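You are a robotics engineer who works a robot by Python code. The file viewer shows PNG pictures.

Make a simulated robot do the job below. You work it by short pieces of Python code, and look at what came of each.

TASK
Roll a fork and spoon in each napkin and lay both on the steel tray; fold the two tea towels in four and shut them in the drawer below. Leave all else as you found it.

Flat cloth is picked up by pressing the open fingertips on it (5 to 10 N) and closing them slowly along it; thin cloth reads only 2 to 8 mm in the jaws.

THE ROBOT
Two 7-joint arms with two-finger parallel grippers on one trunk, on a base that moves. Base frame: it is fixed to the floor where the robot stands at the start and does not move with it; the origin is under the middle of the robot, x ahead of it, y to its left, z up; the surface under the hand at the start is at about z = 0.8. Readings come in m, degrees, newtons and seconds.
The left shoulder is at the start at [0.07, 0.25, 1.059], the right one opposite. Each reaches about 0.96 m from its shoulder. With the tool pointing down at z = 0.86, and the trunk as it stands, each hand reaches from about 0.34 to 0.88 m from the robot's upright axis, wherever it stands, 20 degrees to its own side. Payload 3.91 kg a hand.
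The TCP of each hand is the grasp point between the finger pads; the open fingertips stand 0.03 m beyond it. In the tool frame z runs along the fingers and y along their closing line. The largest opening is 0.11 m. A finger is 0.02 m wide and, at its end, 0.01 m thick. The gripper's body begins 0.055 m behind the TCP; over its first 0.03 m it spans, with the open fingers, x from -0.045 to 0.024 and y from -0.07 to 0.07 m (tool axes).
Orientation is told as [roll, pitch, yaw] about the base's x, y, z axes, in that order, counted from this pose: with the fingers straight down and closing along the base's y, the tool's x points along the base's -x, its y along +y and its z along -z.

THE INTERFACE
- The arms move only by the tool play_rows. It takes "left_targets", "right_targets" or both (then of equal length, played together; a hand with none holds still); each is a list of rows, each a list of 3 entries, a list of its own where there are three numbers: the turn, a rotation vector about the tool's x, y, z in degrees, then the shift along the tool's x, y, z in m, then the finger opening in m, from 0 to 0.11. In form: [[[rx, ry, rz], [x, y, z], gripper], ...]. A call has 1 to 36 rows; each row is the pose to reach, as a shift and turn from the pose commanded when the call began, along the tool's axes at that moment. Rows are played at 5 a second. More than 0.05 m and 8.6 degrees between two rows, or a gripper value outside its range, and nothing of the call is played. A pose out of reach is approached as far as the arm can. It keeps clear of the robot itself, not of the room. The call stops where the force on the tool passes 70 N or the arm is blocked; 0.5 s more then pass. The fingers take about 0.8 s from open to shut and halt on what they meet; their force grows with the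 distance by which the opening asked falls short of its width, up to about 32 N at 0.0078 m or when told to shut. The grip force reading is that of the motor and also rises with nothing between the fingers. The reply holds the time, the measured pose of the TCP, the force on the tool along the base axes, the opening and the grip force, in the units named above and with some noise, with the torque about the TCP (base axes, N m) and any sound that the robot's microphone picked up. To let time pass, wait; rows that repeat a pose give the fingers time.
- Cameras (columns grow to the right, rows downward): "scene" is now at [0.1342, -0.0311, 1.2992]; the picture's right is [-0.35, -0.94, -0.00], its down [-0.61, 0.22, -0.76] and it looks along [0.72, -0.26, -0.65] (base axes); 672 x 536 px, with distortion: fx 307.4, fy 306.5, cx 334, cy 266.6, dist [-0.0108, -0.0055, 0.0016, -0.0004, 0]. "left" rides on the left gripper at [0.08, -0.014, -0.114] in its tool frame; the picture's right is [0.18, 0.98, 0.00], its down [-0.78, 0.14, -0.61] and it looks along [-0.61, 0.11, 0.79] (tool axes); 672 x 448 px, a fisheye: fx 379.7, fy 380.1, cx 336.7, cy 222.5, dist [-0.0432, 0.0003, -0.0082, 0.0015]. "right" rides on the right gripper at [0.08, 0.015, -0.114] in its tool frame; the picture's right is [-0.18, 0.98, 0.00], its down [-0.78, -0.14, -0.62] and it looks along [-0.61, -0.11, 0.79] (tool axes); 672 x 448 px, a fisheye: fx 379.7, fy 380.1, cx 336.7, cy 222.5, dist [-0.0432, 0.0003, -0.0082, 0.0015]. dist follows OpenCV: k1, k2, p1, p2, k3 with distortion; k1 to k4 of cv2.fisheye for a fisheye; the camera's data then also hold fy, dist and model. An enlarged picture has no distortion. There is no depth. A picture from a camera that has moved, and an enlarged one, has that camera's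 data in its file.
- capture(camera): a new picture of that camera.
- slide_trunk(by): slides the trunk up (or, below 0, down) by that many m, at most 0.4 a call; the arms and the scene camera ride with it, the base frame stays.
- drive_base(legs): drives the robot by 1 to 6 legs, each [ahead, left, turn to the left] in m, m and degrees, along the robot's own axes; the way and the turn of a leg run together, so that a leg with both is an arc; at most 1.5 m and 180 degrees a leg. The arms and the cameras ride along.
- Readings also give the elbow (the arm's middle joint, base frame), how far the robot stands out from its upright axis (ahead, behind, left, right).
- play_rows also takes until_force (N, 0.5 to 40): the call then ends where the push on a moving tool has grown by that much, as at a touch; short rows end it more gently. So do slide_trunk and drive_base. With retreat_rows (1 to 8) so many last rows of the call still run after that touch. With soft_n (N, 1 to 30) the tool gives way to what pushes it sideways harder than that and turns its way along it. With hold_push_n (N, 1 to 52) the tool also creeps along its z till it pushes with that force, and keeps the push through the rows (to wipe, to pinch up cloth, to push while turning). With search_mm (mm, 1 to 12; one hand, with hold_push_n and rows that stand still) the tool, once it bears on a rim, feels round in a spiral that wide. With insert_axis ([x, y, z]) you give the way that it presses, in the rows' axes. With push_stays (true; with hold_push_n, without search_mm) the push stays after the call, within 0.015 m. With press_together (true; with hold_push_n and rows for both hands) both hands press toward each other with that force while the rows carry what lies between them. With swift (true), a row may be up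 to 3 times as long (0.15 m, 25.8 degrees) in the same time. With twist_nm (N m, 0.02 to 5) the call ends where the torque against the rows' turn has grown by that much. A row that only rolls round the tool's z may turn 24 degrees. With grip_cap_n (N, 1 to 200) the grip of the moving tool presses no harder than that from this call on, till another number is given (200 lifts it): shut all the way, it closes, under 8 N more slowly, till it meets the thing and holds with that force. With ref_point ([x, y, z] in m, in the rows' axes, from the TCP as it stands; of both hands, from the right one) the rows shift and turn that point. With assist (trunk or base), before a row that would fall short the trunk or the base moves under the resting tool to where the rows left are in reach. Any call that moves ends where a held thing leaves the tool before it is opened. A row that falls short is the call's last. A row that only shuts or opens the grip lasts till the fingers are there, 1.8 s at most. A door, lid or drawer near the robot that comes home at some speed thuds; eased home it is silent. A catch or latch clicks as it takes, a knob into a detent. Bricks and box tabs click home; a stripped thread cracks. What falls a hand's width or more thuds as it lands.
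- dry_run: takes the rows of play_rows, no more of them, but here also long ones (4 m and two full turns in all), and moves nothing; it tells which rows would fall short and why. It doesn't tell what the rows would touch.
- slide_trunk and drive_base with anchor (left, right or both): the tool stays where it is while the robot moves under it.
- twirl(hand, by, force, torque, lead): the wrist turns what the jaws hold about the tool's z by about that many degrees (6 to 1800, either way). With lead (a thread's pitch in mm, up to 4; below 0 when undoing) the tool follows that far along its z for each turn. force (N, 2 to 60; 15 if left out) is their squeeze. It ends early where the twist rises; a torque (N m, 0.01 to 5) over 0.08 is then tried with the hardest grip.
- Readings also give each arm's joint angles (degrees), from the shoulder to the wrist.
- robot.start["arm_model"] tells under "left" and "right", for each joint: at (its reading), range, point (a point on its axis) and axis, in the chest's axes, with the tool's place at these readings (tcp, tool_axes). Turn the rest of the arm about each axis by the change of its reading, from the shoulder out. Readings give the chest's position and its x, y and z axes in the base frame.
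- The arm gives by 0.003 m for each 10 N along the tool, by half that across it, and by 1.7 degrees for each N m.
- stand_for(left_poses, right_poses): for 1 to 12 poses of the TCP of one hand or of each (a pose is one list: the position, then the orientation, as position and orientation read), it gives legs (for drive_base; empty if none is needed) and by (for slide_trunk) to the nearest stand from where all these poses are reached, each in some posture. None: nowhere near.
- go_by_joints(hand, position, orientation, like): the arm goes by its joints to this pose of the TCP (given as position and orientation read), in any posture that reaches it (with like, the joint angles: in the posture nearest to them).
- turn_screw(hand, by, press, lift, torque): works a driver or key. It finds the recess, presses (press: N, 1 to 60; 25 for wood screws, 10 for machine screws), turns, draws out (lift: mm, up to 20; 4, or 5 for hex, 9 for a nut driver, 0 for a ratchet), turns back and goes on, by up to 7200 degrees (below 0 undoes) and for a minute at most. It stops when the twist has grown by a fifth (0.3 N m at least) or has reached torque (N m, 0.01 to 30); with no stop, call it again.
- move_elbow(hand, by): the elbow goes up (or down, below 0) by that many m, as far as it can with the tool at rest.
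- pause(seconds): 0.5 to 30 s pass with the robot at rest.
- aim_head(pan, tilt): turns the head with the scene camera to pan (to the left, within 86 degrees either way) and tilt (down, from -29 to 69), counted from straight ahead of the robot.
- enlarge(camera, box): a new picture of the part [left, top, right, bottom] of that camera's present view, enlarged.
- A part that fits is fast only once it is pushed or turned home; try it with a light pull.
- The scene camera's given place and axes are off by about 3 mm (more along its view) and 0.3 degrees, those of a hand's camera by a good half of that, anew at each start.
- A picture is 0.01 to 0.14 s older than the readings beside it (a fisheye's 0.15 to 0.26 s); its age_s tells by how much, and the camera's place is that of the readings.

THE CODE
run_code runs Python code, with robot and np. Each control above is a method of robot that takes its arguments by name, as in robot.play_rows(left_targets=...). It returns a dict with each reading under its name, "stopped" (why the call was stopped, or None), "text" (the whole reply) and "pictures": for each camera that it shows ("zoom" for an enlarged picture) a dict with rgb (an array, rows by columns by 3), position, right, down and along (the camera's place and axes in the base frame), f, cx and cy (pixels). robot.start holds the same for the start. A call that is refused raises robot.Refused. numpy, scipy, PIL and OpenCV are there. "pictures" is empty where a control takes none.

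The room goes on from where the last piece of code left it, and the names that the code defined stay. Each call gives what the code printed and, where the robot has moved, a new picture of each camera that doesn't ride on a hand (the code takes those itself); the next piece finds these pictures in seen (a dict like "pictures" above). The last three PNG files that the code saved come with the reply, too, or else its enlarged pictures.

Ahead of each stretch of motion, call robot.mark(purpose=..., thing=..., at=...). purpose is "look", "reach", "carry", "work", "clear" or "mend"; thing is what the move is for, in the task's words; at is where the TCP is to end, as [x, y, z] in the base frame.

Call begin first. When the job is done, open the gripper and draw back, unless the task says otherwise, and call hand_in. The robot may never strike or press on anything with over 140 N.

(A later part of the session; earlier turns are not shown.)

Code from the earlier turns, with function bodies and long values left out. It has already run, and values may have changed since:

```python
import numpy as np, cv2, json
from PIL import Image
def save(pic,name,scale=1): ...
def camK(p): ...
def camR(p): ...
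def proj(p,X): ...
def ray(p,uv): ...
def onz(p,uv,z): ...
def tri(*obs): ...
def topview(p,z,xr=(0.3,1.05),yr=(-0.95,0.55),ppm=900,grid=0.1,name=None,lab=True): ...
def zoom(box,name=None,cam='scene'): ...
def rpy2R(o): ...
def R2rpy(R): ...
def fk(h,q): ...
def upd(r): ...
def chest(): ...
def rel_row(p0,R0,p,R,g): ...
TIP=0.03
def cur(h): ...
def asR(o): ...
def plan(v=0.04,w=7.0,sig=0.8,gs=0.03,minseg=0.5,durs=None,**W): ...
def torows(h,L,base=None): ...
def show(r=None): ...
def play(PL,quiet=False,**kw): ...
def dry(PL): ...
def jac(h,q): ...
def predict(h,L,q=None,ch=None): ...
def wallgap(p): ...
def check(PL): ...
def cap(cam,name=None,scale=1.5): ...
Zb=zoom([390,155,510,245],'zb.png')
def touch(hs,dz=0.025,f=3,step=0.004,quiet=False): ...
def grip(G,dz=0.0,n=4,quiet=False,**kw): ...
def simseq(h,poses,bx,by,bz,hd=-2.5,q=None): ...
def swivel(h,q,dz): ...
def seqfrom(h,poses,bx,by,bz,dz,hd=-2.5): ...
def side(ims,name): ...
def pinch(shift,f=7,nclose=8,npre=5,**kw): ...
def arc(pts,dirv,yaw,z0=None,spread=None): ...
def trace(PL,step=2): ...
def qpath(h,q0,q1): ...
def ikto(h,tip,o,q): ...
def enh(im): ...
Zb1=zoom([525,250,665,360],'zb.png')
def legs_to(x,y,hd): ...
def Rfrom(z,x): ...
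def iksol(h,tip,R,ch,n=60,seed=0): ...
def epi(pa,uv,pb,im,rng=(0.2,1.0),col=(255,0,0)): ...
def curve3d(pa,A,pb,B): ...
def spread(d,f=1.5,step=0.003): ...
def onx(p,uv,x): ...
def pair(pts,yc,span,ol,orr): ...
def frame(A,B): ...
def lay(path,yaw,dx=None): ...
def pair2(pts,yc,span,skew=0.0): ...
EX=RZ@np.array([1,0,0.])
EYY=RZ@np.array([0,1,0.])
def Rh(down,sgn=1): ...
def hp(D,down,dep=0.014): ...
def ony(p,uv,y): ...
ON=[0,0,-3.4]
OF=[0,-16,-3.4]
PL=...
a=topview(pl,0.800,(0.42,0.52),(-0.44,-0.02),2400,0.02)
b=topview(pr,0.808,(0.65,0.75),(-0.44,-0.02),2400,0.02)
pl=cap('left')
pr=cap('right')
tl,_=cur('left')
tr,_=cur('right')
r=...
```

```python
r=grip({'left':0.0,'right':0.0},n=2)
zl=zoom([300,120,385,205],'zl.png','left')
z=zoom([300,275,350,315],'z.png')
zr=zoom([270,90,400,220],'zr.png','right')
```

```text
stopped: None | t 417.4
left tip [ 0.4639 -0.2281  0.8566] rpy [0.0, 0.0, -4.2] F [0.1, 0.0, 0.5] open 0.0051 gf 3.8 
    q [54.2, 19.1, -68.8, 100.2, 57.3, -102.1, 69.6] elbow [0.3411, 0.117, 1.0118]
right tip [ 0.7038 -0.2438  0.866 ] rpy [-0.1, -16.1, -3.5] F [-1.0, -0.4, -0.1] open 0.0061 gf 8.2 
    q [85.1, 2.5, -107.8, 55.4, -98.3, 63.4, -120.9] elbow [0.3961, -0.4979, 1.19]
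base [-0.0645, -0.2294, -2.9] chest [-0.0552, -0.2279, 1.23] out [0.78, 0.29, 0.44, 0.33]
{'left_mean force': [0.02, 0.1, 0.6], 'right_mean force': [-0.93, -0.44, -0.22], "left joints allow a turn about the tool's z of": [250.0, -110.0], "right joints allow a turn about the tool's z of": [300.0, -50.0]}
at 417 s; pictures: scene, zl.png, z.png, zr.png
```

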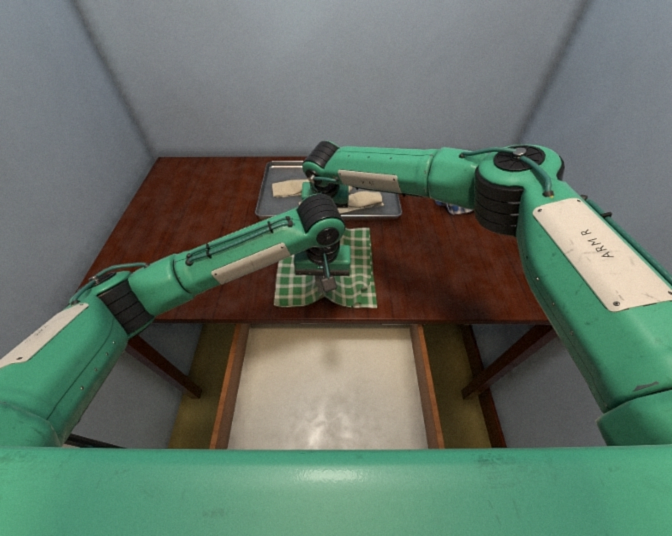

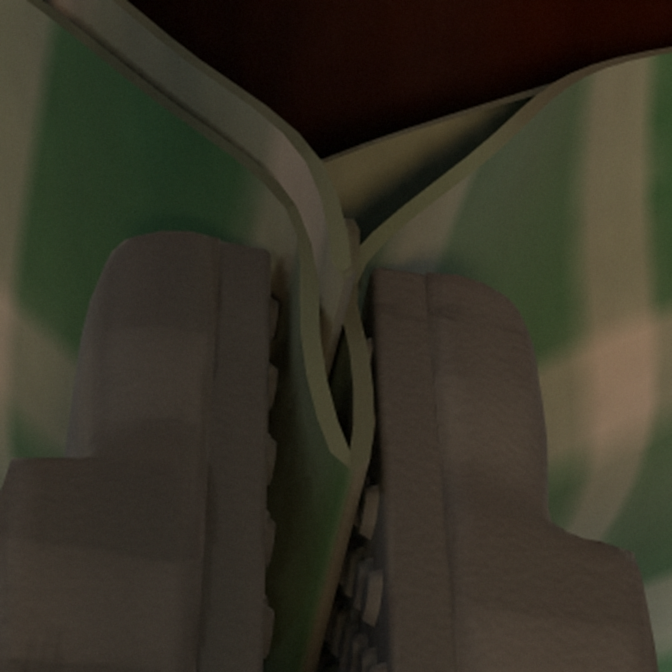

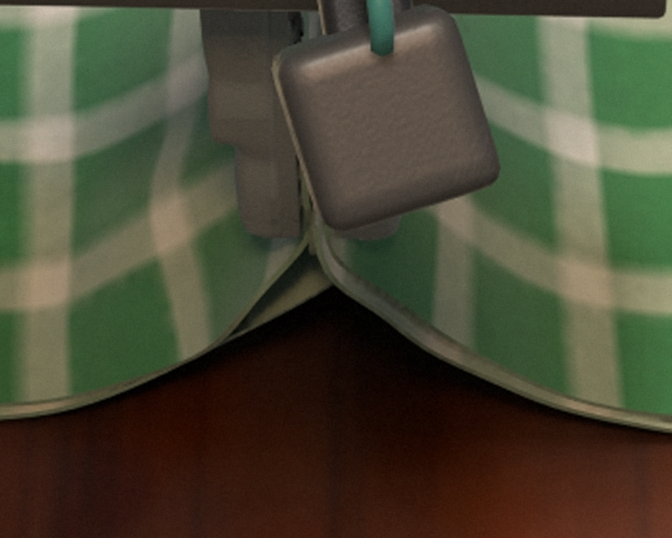

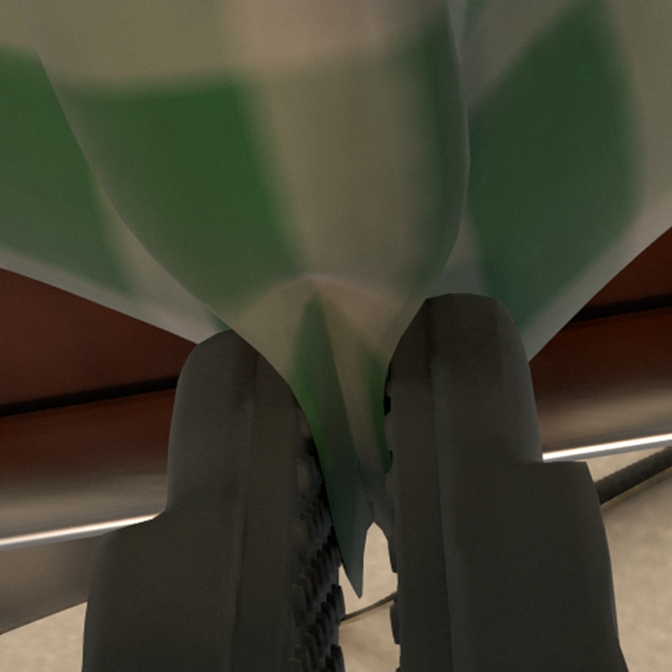

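```python
r=grip({'left':0.0,'right':0.0},n=2,grip_cap_n=31)
print(r['text'][:1500])
```

```text
stopped: None | t 417.9
left tip [ 0.4639 -0.228   0.8564] rpy [0.0, 0.0, -4.2] F [0.1, 0.1, 0.6] open 0.0051 gf 4.0 
    q [54.2, 19.1, -68.8, 100.2, 57.3, -102.1, 69.6] elbow [0.3411, 0.117, 1.0118]
right tip [ 0.7038 -0.2439  0.8658] rpy [-0.1, -16.1, -3.5] F [-1.0, -0.4, -0.2] open 0.0061 gf 8.8 
    q [85.1, 2.5, -107.8, 55.4, -98.3, 63.3, -120.9] elbow [0.3961, -0.4979, 1.19]
base [-0.0645, -0.2294, -2.9] chest [-0.0552, -0.2278, 1.23] out [0.78, 0.29, 0.44, 0.33]
{'left_mean force': [0.02, 0.07, 0.59], 'right_mean force': [-0.92, -0.41, -0.23], "left joints allow a turn about the tool's z of": [250.0, -110.0], "right joints allow a turn about the tool's z of": [300.0, -50.0]}
time: 417.9
left_position: [0.4639, -0.228, 0.8864]
left_orientation: [0.0, 0.0, -4.2]
left_ft_force: [0.1, 0.1, 0.6]
left_mean force: [0.02, 0.07, 0.59]
left_ft_torque: [-0.02, -0.02, 0.01]
left_opening: 0.0051
left_gripper_force: 4.0
left_joint angles: [54.2, 19.1, -68.8, 100.2, 57.3, -102.1, 69.6]
left_elbow: [0.3411, 0.117, 1.0118]
right_position: [0.6955, -0.2433, 0.8946]
right_orientation: [-0.1, -16.1, -3.5]
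right_ft_force: [-1.0, -0.4, -0.2]
right_mean force: [-0.92, -0.41, -0.23]
right_ft_torque: [0.06, -0.08, 0.0]
right_opening: 0.0061
right_gripper_force: 8.8
right_joint angles: [85.1, 2.5, -107.8, 55.4, -98.3, 63.3, -120.9]
right_elbow: [0.3961, -0.4979, 1.19]
left joints allow a turn about the tool's z of: [250.0, -110.0]
right joints allow a turn about the tool's z of: [300.0, -50.0]
trunk travel left (down, up): [-0.666, 0.274]
robot x, y, heading: [-0.0645, -0.2294, -2.9]
stands out: [0.78, 0.29, 0.44, 0.33]
chest position: [-0.0552, -0.2278, 1.23]
chest axes: [[0.9989, -0.0461, -0.0046], [0.0461, 0.9989, -0.0004], [0.0047, 0.0002, 1.0]]
head pan, tilt: [-0.1, 52.1]
at 418 s; pictures: scene
```

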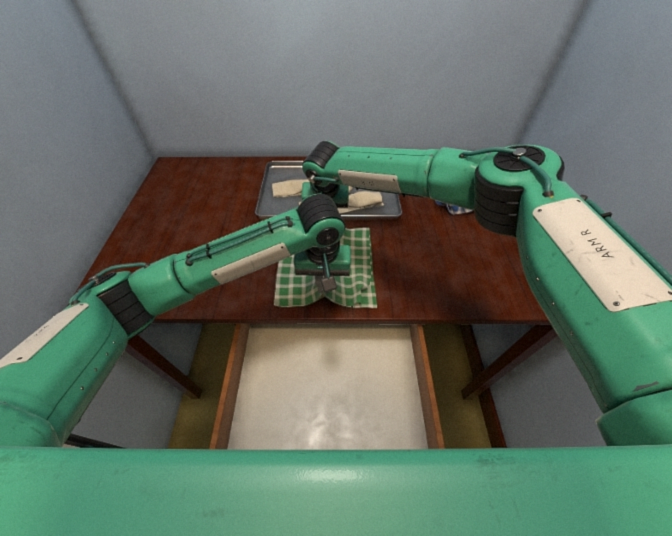

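```python
pl2=cap('left')
def crop(p,b,s=8,g=1.0):
    a=p['rgb'][b[1]:b[3],b[0]:b[2]].astype(float);a=np.clip(255*(a/255)**0.6*g,0,255).astype(np.uint8)
    return np.array(Image.fromarray(a).resize((a.shape[1]*s,a.shape[0]*s),Image.BICUBIC))
b=[300,115,385,215]
side([crop(pl,b),crop(pl2,b)],'h.png')
zl2=zoom([300,120,385,205],None,'left')
a=np.clip(255*(zl2['rgb']/255.)**0.55,0,255).astype(np.uint8);Image.fromarray(a).resize((1100,1100),Image.BICUBIC).save('zl.png')
```

```text
at 418 s; pictures: h.png, zl.png
```

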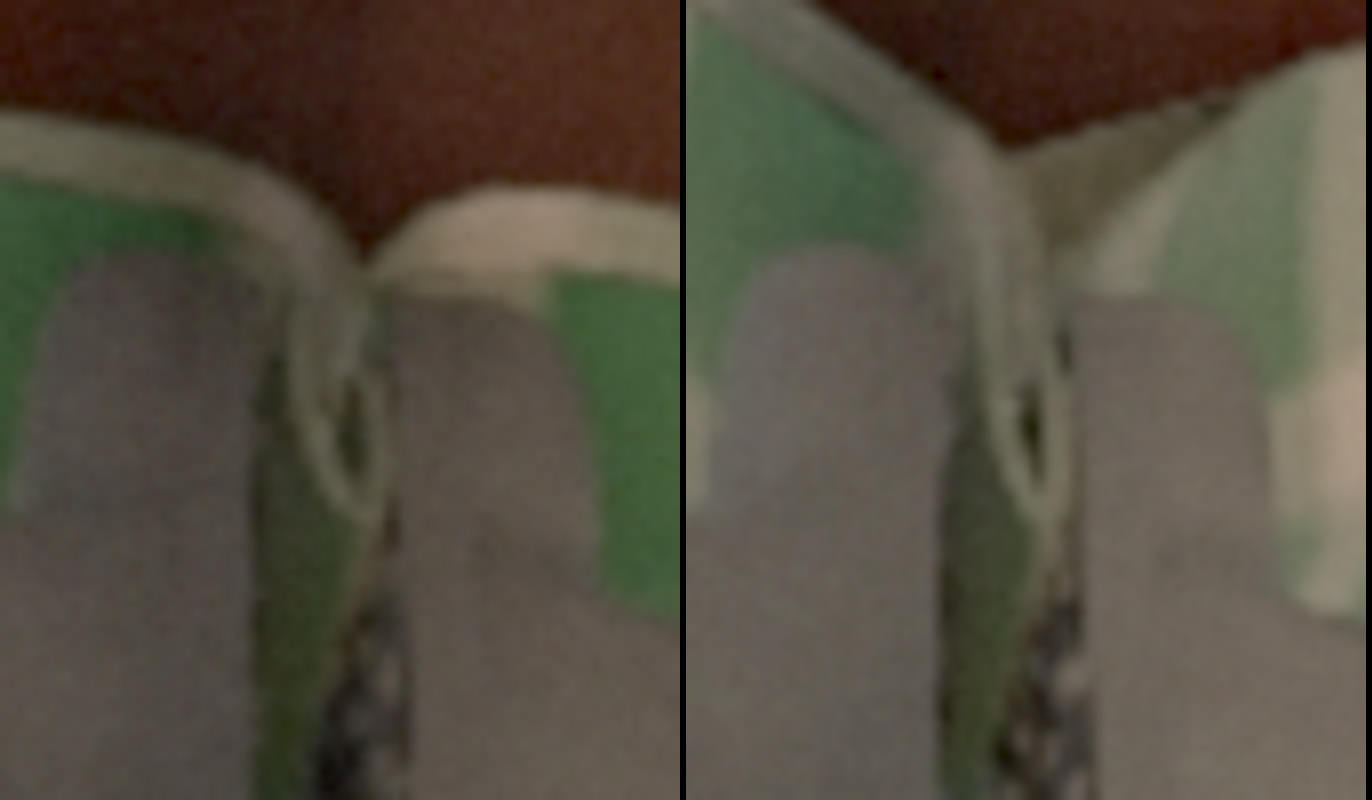

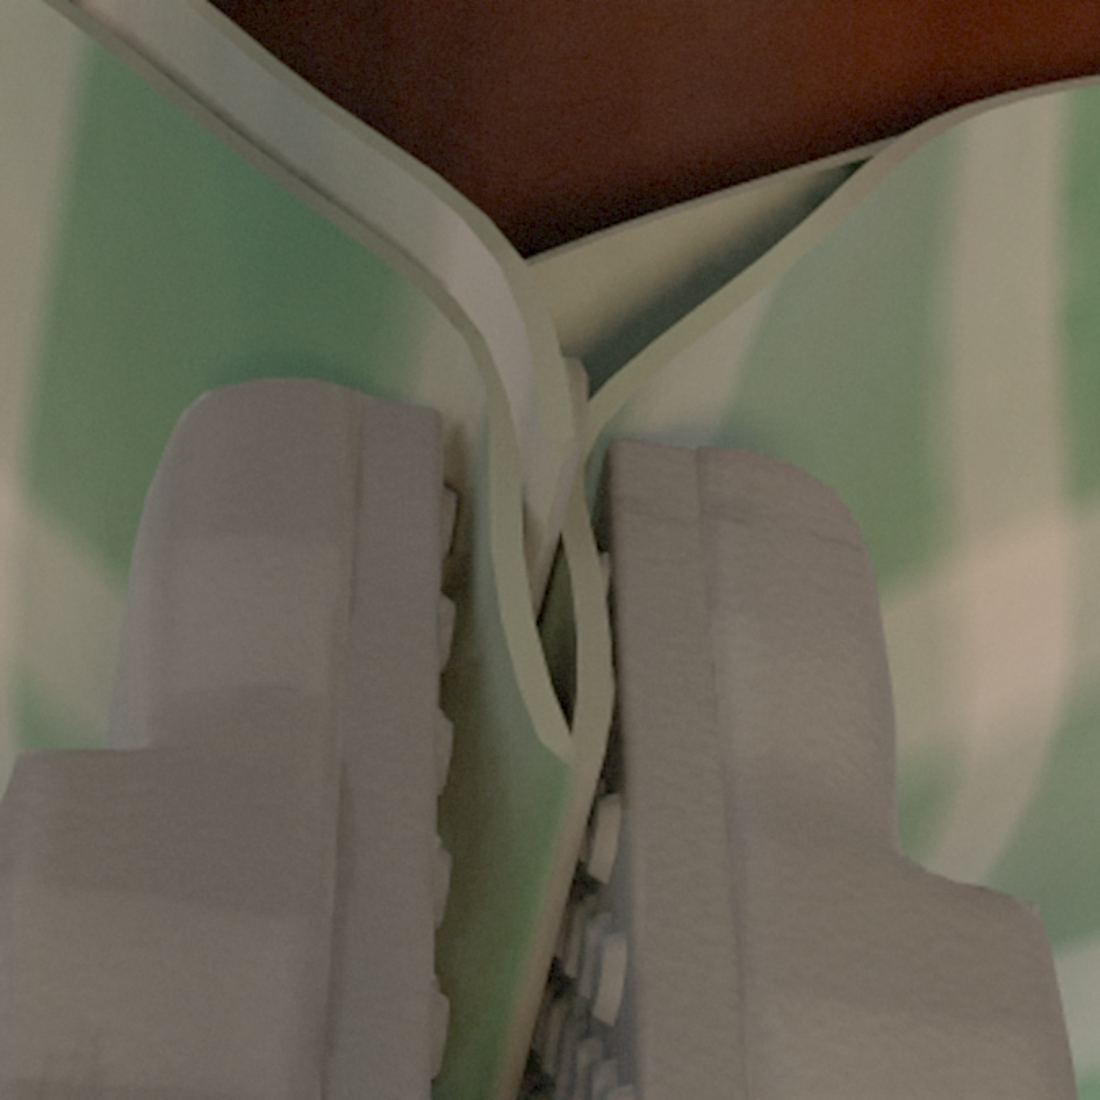

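```python
r=upd(robot.slide_trunk(by=0.15));show(r)
zl=zoom([240,10,440,220],'zl.png','left')
z=zoom([265,240,395,370],'z.png')
pr=cap('right','r.png',1)
```

```text
stopped: None | t 420.3
left tip [ 0.4641 -0.2276  1.0049] rpy [0.0, 0.0, -4.2] F [0.6, 0.2, 0.8] open 0.0051 gf 3.7 
    q [54.0, 19.1, -69.0, 100.2, 57.2, -101.9, 69.6] elbow [0.3402, 0.1171, 1.1622]
right tip [ 0.7042 -0.2434  1.0145] rpy [-0.1, -16.0, -3.5] F [-0.7, -0.5, -0.6] open 0.0061 gf 7.9 
    q [85.0, 2.5, -107.9, 55.3, -98.4, 63.2, -120.9] elbow [0.3962, -0.4981, 1.3409]
base [-0.0645, -0.2294, -2.9] chest [-0.0538, -0.2279, 1.3817] out [0.78, 0.29, 0.44, 0.33]
at 422 s; pictures: scene, zl.png, z.png, r.png
```

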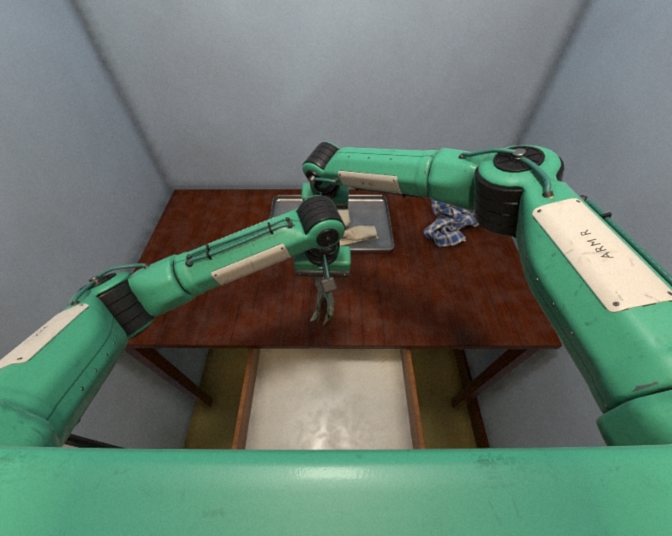

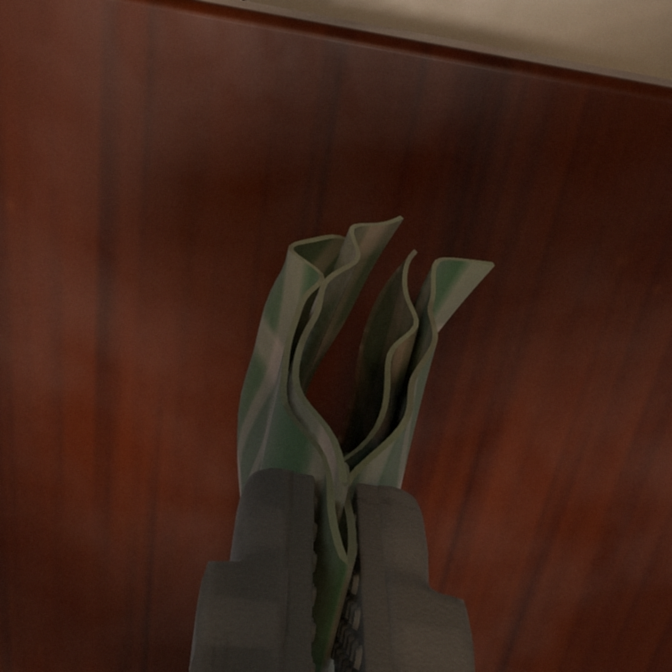

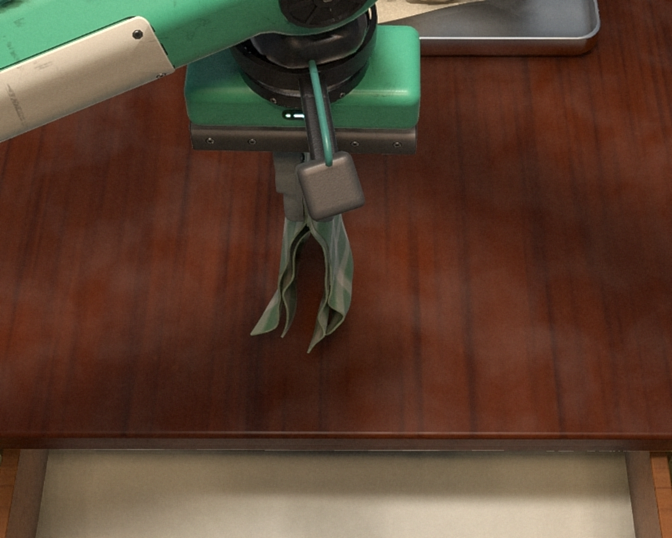

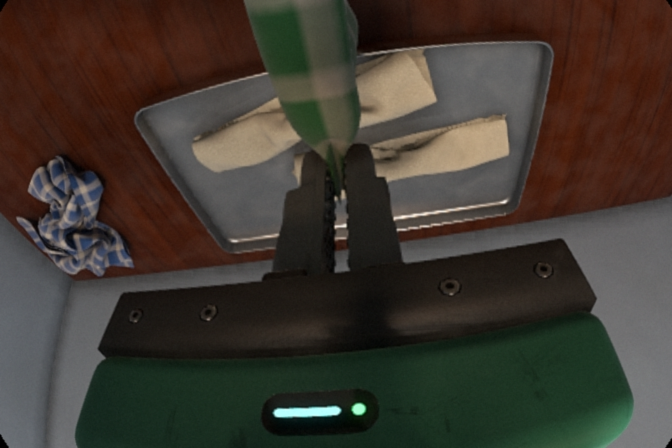

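```python
tl,_=cur('left');tr,_=cur('right');SP=np.linalg.norm((tr-tl)[:2]);DZ=tr[2]-tl[2];print(SP,DZ)
DC=np.array([0.393,-0.237,0])
def dpath(pts,near,far):
    W={near:[],far:[]}
    for a in pts:
        dx,u,zz,pf=a[:4];c=DC+EX*dx+EYY*u+[0,0,zz]
        W[far].append((c+[0,0,DZ if far=='right' else 0],[0,pf,-2.6],0));W[near].append((c-EX*SP+[0,0,DZ if near=='right' else 0],[0,0,-3.2],0))
    return W
PL=plan(**dpath([(0.10,-0.04,0.985,-18),(-0.005,-0.06,0.955,-20),(-0.003,-0.065,0.86,-22)],'left','right'),v=[0.028,0.022,0.02],sig=0.9)
check(PL);trace(PL,5)
PLb=plan(**dpath([(0.10,-0.04,0.985,-18),(-0.005,-0.06,0.955,-20),(-0.003,-0.065,0.86,-22),(0,-0.05,0.825,-23),(0,0.01,0.795,-24),(0,0.155,0.705,-24)],'left','right'),v=0.045,sig=0.3);check(PLb)
```

```text
0.24056708492448856 0.009562193044397871
left 21 rows; end q [ 31.  11. -96. 115.  30. -99. 101.] elbow [0.23  0.068 1.041] min wall gap (centre) 0.32 err 0.0001
right 21 rows; end q [  75.   18. -126.  111. -145.   68.  -63.] elbow [ 0.363 -0.607  1.269] min wall gap (centre) 0.291 err 0.0001
every row is in reach
left 0 [ 0.46  -0.229  1.004] [ 0.  0. -4.] q [  54.   19.  -69.  100.   57. -102.   70.] elb [0.34 0.12 1.16] gap 0.32
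left 5 [ 0.343 -0.252  0.994] [ 0.  0. -4.] q [  47.   17.  -74.  114.   52. -106.   85.] elb [0.32 0.11 1.12] gap 0.332
left 10 [ 0.219 -0.275  0.976] [ 0.  0. -3.] q [  40.   12.  -83.  124.   44. -111.   99.] elb [0.28 0.07 1.08] gap 0.369
left 15 [ 0.146 -0.287  0.928] [ 0.  0. -3.] q [  33.   10.  -93.  123.   35. -108.  105.] elb [0.24 0.06 1.05] gap 0.385
left 20 [ 0.147 -0.291  0.86 ] [ 0.  0. -3.] q [ 31.  11. -96. 115.  30. -99. 101.] elb [0.23 0.07 1.04] gap 0.374
left 20 [ 0.147 -0.291  0.86 ] [ 0.  0. -3.] q [ 31.  11. -96. 115.  30. -99. 101.] elb [0.23 0.07 1.04] gap 0.374
right 0 [ 0.7   -0.244  1.014] [ -0. -16.  -3.] q [  85.    3. -108.   56.  -99.   63. -121.] elb [ 0.4  -0.5   1.34] gap 0.414
right 5 [ 0.583 -0.265  1.003] [ -0. -17.  -3.] q [  88.   14. -113.   87. -109.   63.  -98.] elb [ 0.39 -0.58  1.36] gap 0.336
right 10 [ 0.46  -0.286  0.986] [ -0. -19.  -3.] q [  88.   20. -117.  110. -123.   67.  -78.] elb [ 0.38 -0.62  1.36] gap 0.296
right 15 [ 0.386 -0.298  0.938] [  0. -21.  -3.] q [  82.   20. -122.  118. -137.   71.  -65.] elb [ 0.37 -0.62  1.32] gap 0.294
right 20 [ 0.387 -0.302  0.87 ] [  0. -22.  -3.] q [  75.   18. -126.  111. -145.   68.  -63.] elb [ 0.36 -0.61  1.27] gap 0.304
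right 20 [ 0.387 -0.302  0.87 ] [  0. -22.  -3.] q [  75.   18. -126.  111. -145.   68.  -63.] elb [ 0.36 -0.61  1.27] gap 0.304
left 17 rows; end q [  28.   40. -104.  108.   21.  -65.   92.] elbow [0.18  0.256 1.098] min wall gap (centre) 0.188 err 0.0001
right 17 rows; end q [  52.  -15. -125.   59. -143.   59.  -70.] elbow [ 0.3   -0.374  1.138] min wall gap (centre) 0.292 err 0.0
every row is in reach
at 422 s; pictures: scene
```

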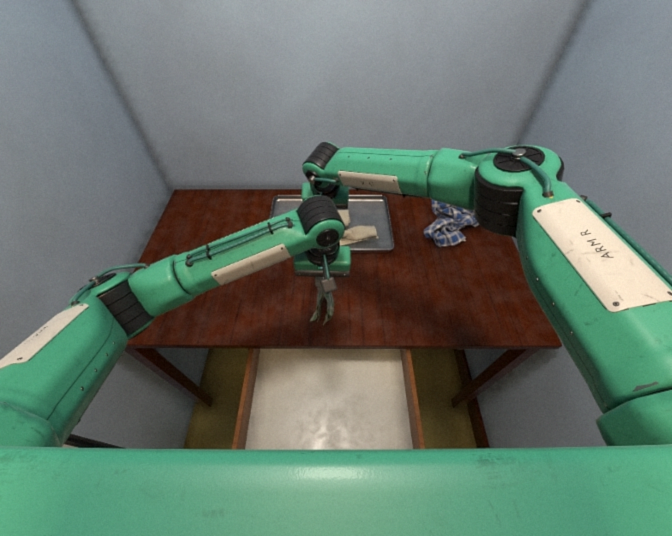

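```python
robot.mark(purpose='carry',thing='green tea towel',at=[0.16,-0.07,0.735])
r=play(PL)
pl=cap('left');pr=cap('right')
def mark(p,pts,s=1.5):
    im=np.array(Image.fromarray(p['rgb']).resize((int(p['rgb'].shape[1]*s),int(p['rgb'].shape[0]*s)),Image.BICUBIC))
    for u,v in proj(p,np.array(pts)): cv2.circle(im,(int(round((u+.5)*s)),int(round((v+.5)*s))),2,(255,0,0),-1)
    return im
F=[np.array([0.1155,-0.2245,zz])+EYY*u for u in np.arange(-0.22,0.23,0.04) for zz in(0.772,0.686)]
Image.fromarray(mark(pl,F)).save('l.png')
T=[np.array([0.418,-0.24,0.803])+EYY*u for u in np.arange(-0.22,0.23,0.04)]
Image.fromarray(mark(pr,T)).save('r.png')
```

```text
stopped: None | t 427.3
left tip [ 0.1464 -0.2915  0.8615] rpy [0.2, -0.1, -3.2] F [0.3, 0.2, 0.8] open 0.0051 gf 4.1 
    q [42.8, 8.9, -106.5, 115.2, 38.2, -92.3, 112.0] elbow [0.289, 0.0489, 1.0851]
right tip [ 0.3868 -0.3017  0.87  ] rpy [0.1, -22.2, -2.4] F [-0.8, -0.3, -0.5] open 0.0061 gf 8.5 
    q [74.5, 18.6, -125.4, 111.4, -145.4, 68.7, -63.8] elbow [0.359, -0.6101, 1.266]
base [-0.0645, -0.2294, -2.9] chest [-0.0564, -0.2289, 1.3801] out [0.52, 0.29, 0.37, 0.44]
{"left joints allow a turn about the tool's z of": [320.0, -130.0], "right joints allow a turn about the tool's z of": [270.0, -130.0]}
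at 428 s; pictures: scene, l.png, r.png
```

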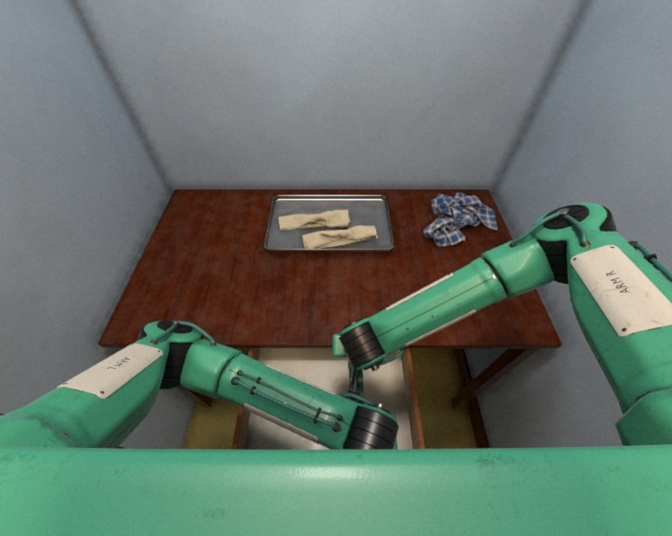

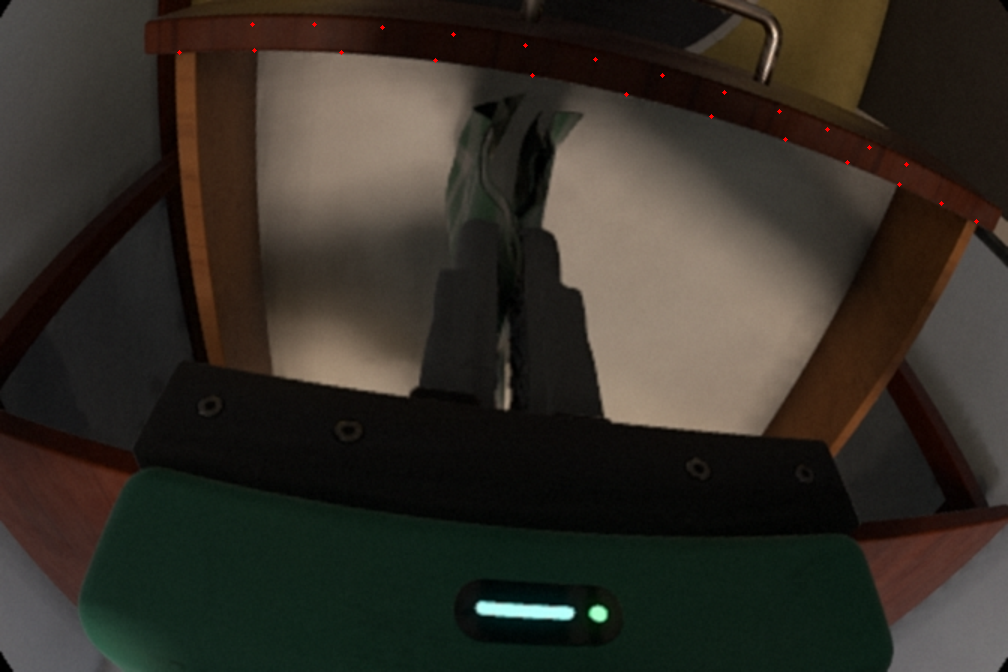

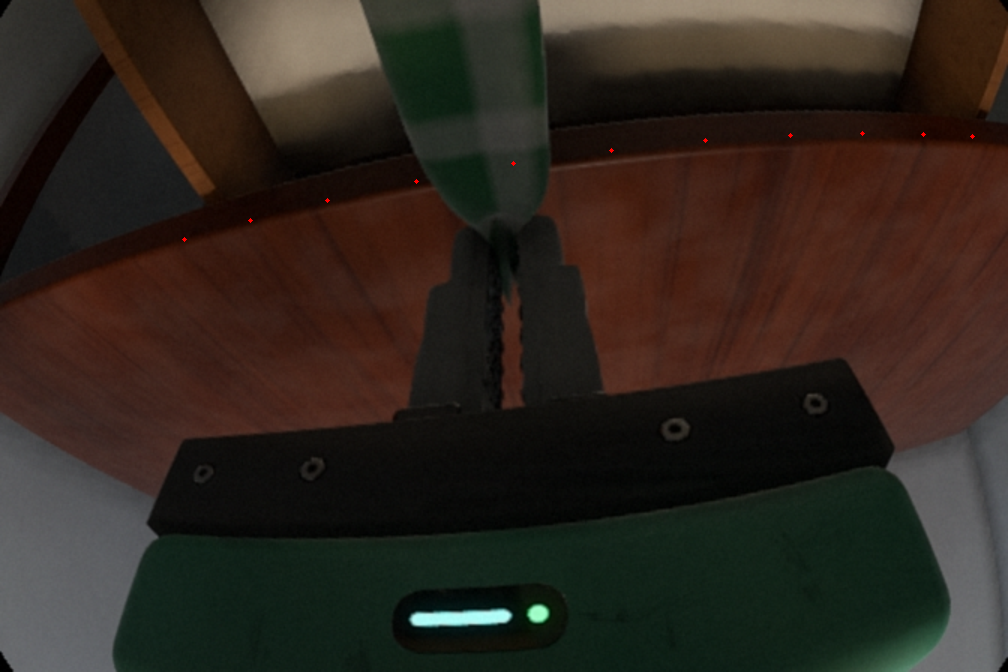

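```python
PL=plan(**dpath([(0.002,-0.052,0.828,-23),(0.004,0.015,0.797,-24),(0.004,0.155,0.708,-24)],'left','right'),v=[0.014,0.018,0.018],sig=0.8)
print(dry(PL))
r=play(PL)
pl=cap('left','l.png',1.5);pr=cap('right','r.png',1.5)
```

```text
every row is in reach
stopped: None | t 432.5
left tip [ 0.1641 -0.0711  0.7079] rpy [-0.3, 0.0, -3.2] F [-0.2, -0.1, 0.9] open 0.0051 gf 4.1 
    q [39.7, 37.3, -118.0, 108.8, 22.9, -61.4, 101.5] elbow [0.2341, 0.237, 1.1211]
right tip [ 0.4047 -0.0818  0.7175] rpy [0.4, -24.0, -3.0] F [-0.7, -0.3, -0.2] open 0.0061 gf 8.8 
    q [52.8, -14.6, -124.6, 60.0, -143.2, 59.6, -70.3] elbow [0.301, -0.3778, 1.14]
base [-0.0645, -0.2294, -2.9] chest [-0.0567, -0.2264, 1.38] out [0.46, 0.29, 0.56, 0.32]
{"left joints allow a turn about the tool's z of": [300.0, -170.0], "right joints allow a turn about the tool's z of": [260.0, -60.0]}
at 433 s; pictures: scene, l.png, r.png
```

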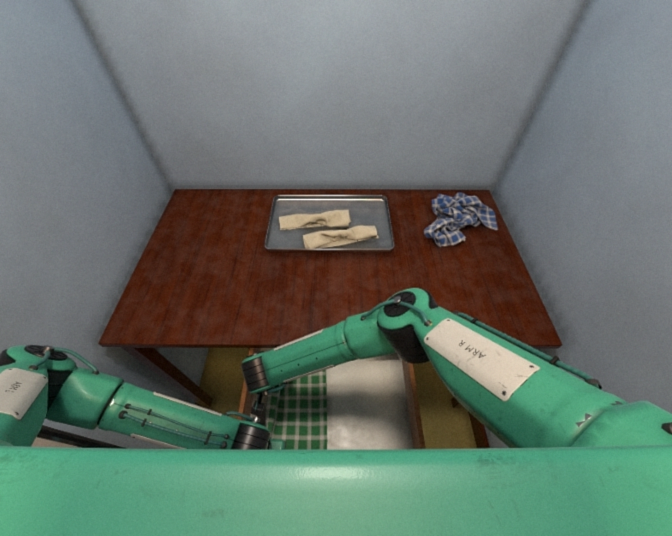

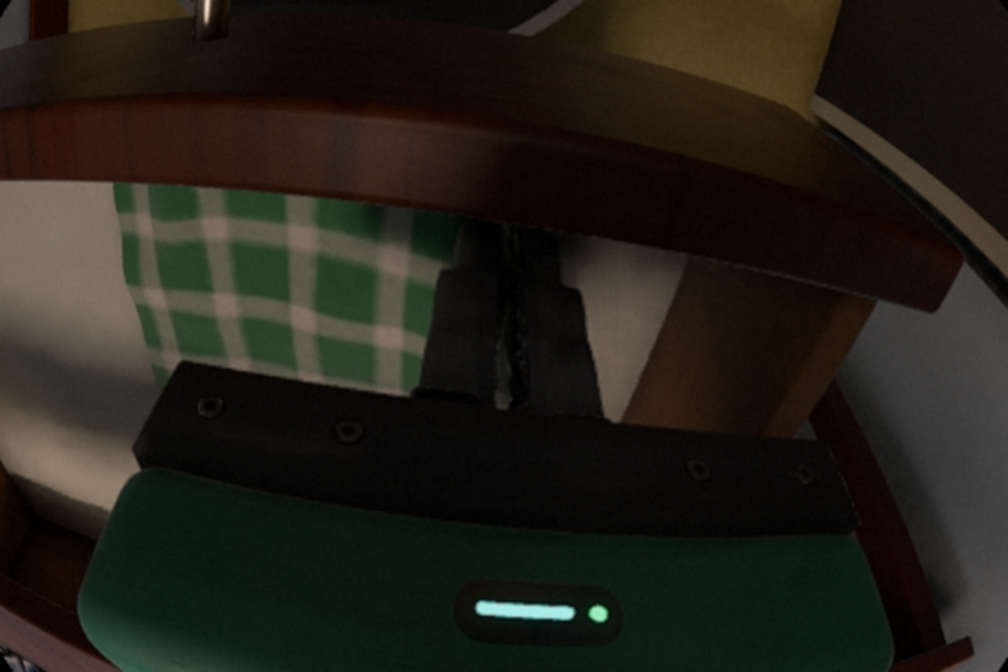

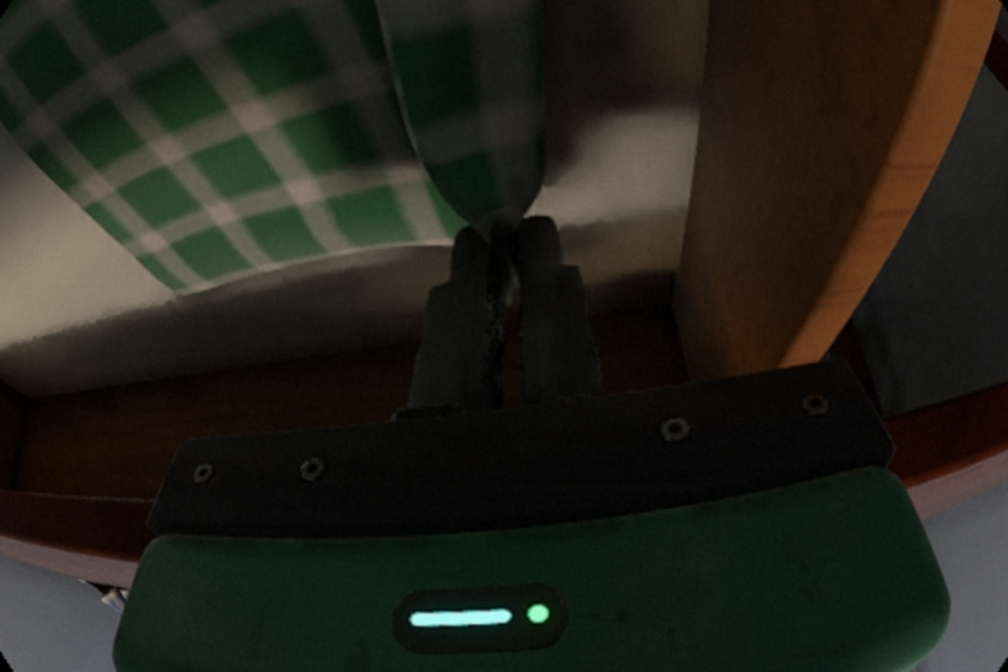

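```python
tl,_=cur('left');tr,_=cur('right')
robot.mark(purpose='clear',thing='green tea towel',at=[0.12,-0.16,0.90])
r=play(plan(left=[(tl+EYY*0.008+[0,0,0.002],None,0.044),(None,None,None)],right=[(tr+EYY*0.008+[0,0,0.002],None,0.044),(None,None,None)],durs=[3,1],sig=0.3),quiet=True,grip_cap_n=200)
tl,_=cur('left');tr,_=cur('right')
PL=plan(left=[(tl+[0,0,0.10],None,None),([0.13,-0.14,0.87],[0,0,-10],0.034)],right=[(tr+[-0.008,0,0.11],[0,-22,-2.6],None),([0.44,-0.42,0.96],[0,-8,-2.6],0.046)],v=[0.025,0.045],sig=0.8)
print(dry(PL))
r=play(PL)
pl=cap('left','l.png',1.5);z=zoom([230,330,400,460],'z.png')
topview(pl,0.692,(0.10,0.46),(-0.30,0.02),2200,0.05,'t.png');
```

```text
every row is in reach
stopped: None | t 438.0
left tip [ 0.1298 -0.14    0.87  ] rpy [0.1, 0.2, -9.9] F [0.0, 0.2, 1.0] open 0.0339 gf 0.0 
    q [46.3, 30.7, -115.4, 132.5, 30.2, -86.6, 105.9] elbow [0.2779, 0.196, 1.1309]
right tip [ 0.4398 -0.4202  0.9593] rpy [0.0, -8.1, -2.5] F [-0.5, -0.3, -0.2] open 0.0442 gf 0.1 
    q [86.6, 38.6, -118.9, 113.0, -115.2, 61.6, -96.8] elbow [0.309, -0.731, 1.3521]
base [-0.0645, -0.2294, -2.9] chest [-0.0565, -0.2289, 1.3809] out [0.54, 0.29, 0.52, 0.57]
{"left joints allow a turn about the tool's z of": [310.0, -160.0], "right joints allow a turn about the tool's z of": [320.0, -80.0]}
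at 438 s; pictures: scene, l.png, z.png, t.png
```

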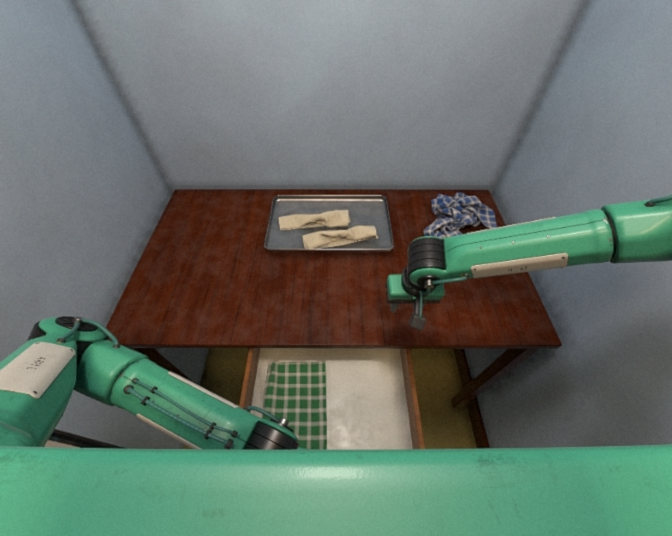

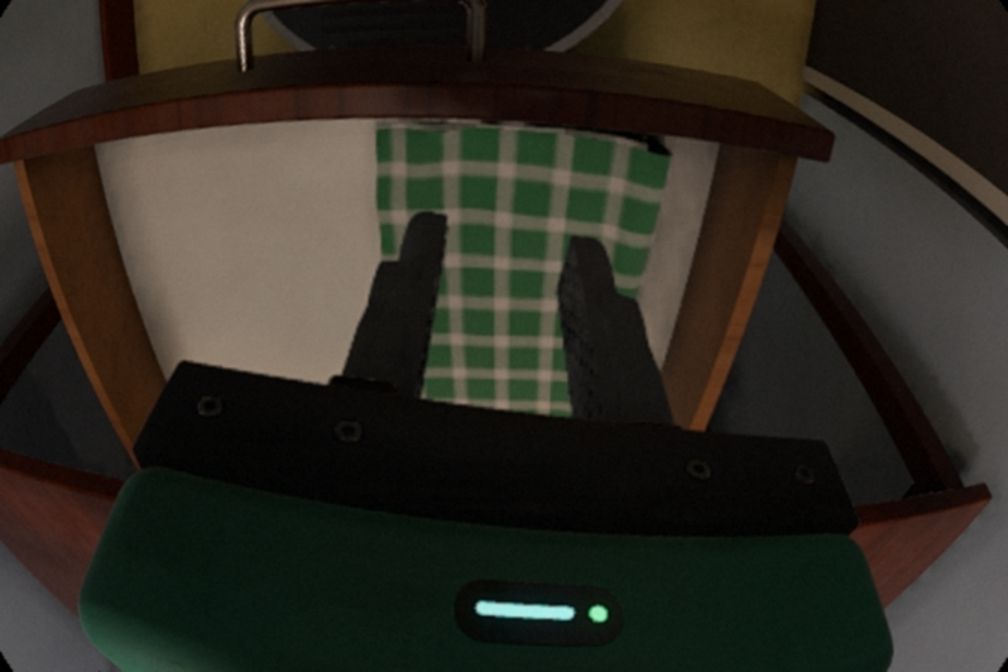

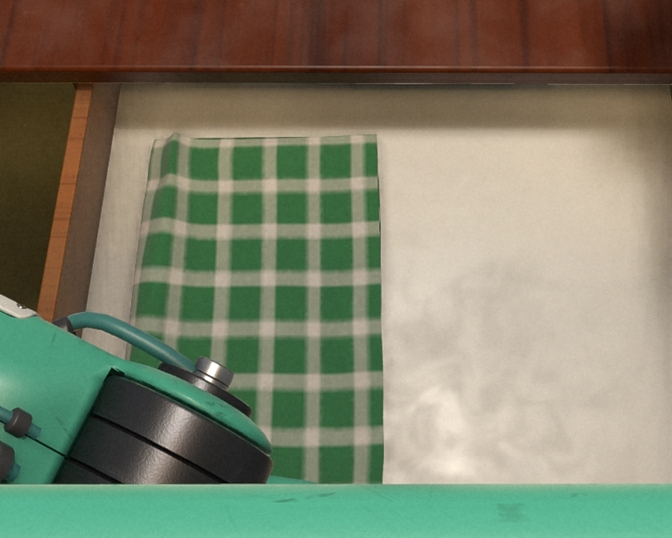

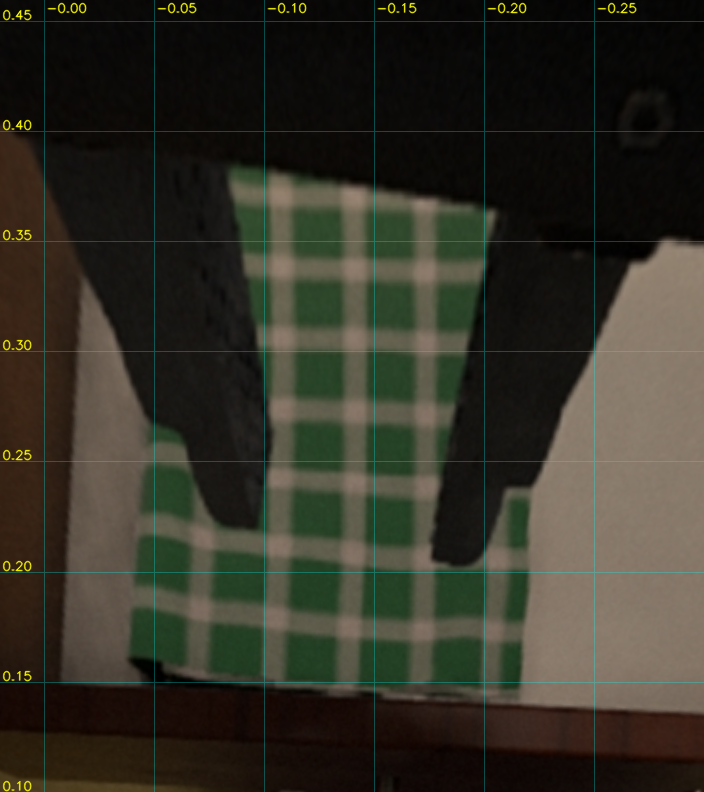

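```python
Rt=rpy2R([4.9,0,-92.6]);tcp=np.array([0.062,-0.2081,0.6954])-Rt[:,2]*TIP
t0,R0=cur('left');p0=t0-R0[:,2]*TIP
old=dict(pl)
old['position']=tcp+Rt@(R0.T@(np.array(pl['position'])-p0))
for k in('right','down','along'): old[k]=Rt@(R0.T@np.array(pl[k]))
print([onz(old,uv,0.3).round(3) for uv in((180,5),(180,50),(178,95))])
for uv in((178,95),(122,152),(75,228),(30,330),(3,400)):
    print(uv,[ony(old,uv,y).round(3) for y in(-0.28,-0.30,-0.32)])
zb=zoom([410,180,510,260],'zb.png')
zr=zoom([0,230,170,400],'zr.png','right')
```

```text
[array([-0.13 , -0.181,  0.3  ]), array([-0.128, -0.25 ,  0.3  ]), array([-0.133, -0.323,  0.3  ])]
(178, 95) [array([-0.095, -0.28 ,  0.418]), array([-0.112, -0.3  ,  0.363]), array([-0.13 , -0.32 ,  0.308])]
(122, 152) [array([-0.107, -0.28 ,  0.562]), array([-0.126, -0.3  ,  0.526]), array([-0.145, -0.32 ,  0.489])]
(75, 228) [array([-0.103, -0.28 ,  0.666]), array([-0.121, -0.3  ,  0.643]), array([-0.14 , -0.32 ,  0.621])]
(30, 330) [array([-0.098, -0.28 ,  0.751]), array([-0.116, -0.3  ,  0.74 ]), array([-0.134, -0.32 ,  0.728])]
(3, 400) [array([-0.1  , -0.28 ,  0.797]), array([-0.119, -0.3  ,  0.792]), array([-0.137, -0.32 ,  0.787])]
at 438 s; pictures: zb.png, zr.png
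```

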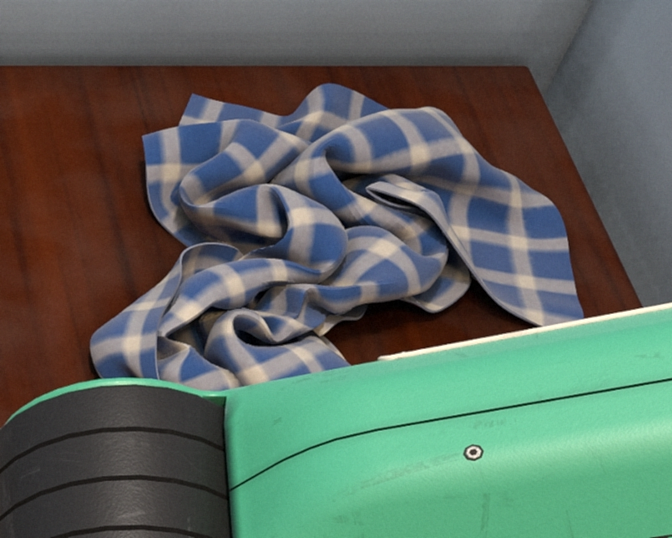

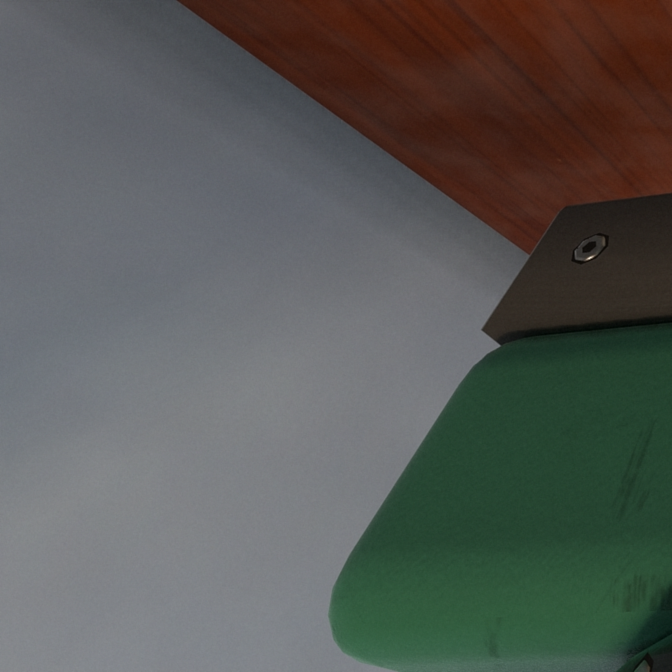

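```python
for n in('Zb','Zb1','Za','Zc','Zr2'):
    P=globals()[n];print(n,np.round(P['position'],3),np.round(P['along'],2),P['rgb'].shape,round(P['f']))
save(Zb,'z.png');save(Zb1,'z2.png')
topview(zb,0.805,(0.70,1.12),(-0.95,-0.55),2200,0.05,'t.png');
```

```text
Zb [ 0.135 -0.032  1.3  ] [ 0.71 -0.26 -0.65] (538, 672, 3) 1701
Zb1 [ 0.303 -0.204  1.513] [ 0.58  0.18 -0.79] (538, 672, 3) 1405
Za [ 0.174 -0.239  1.611] [ 0.61 -0.03 -0.79] (538, 672, 3) 1030
Zc [ 0.175 -0.238  1.611] [ 0.61 -0.03 -0.79] (538, 672, 3) 2051
Zr2 [ 0.548 -0.307  1.097] [0.3  0.94 0.18] (672, 672, 3) 1351
at 438 s; pictures: z.png, z2.png, t.png
```

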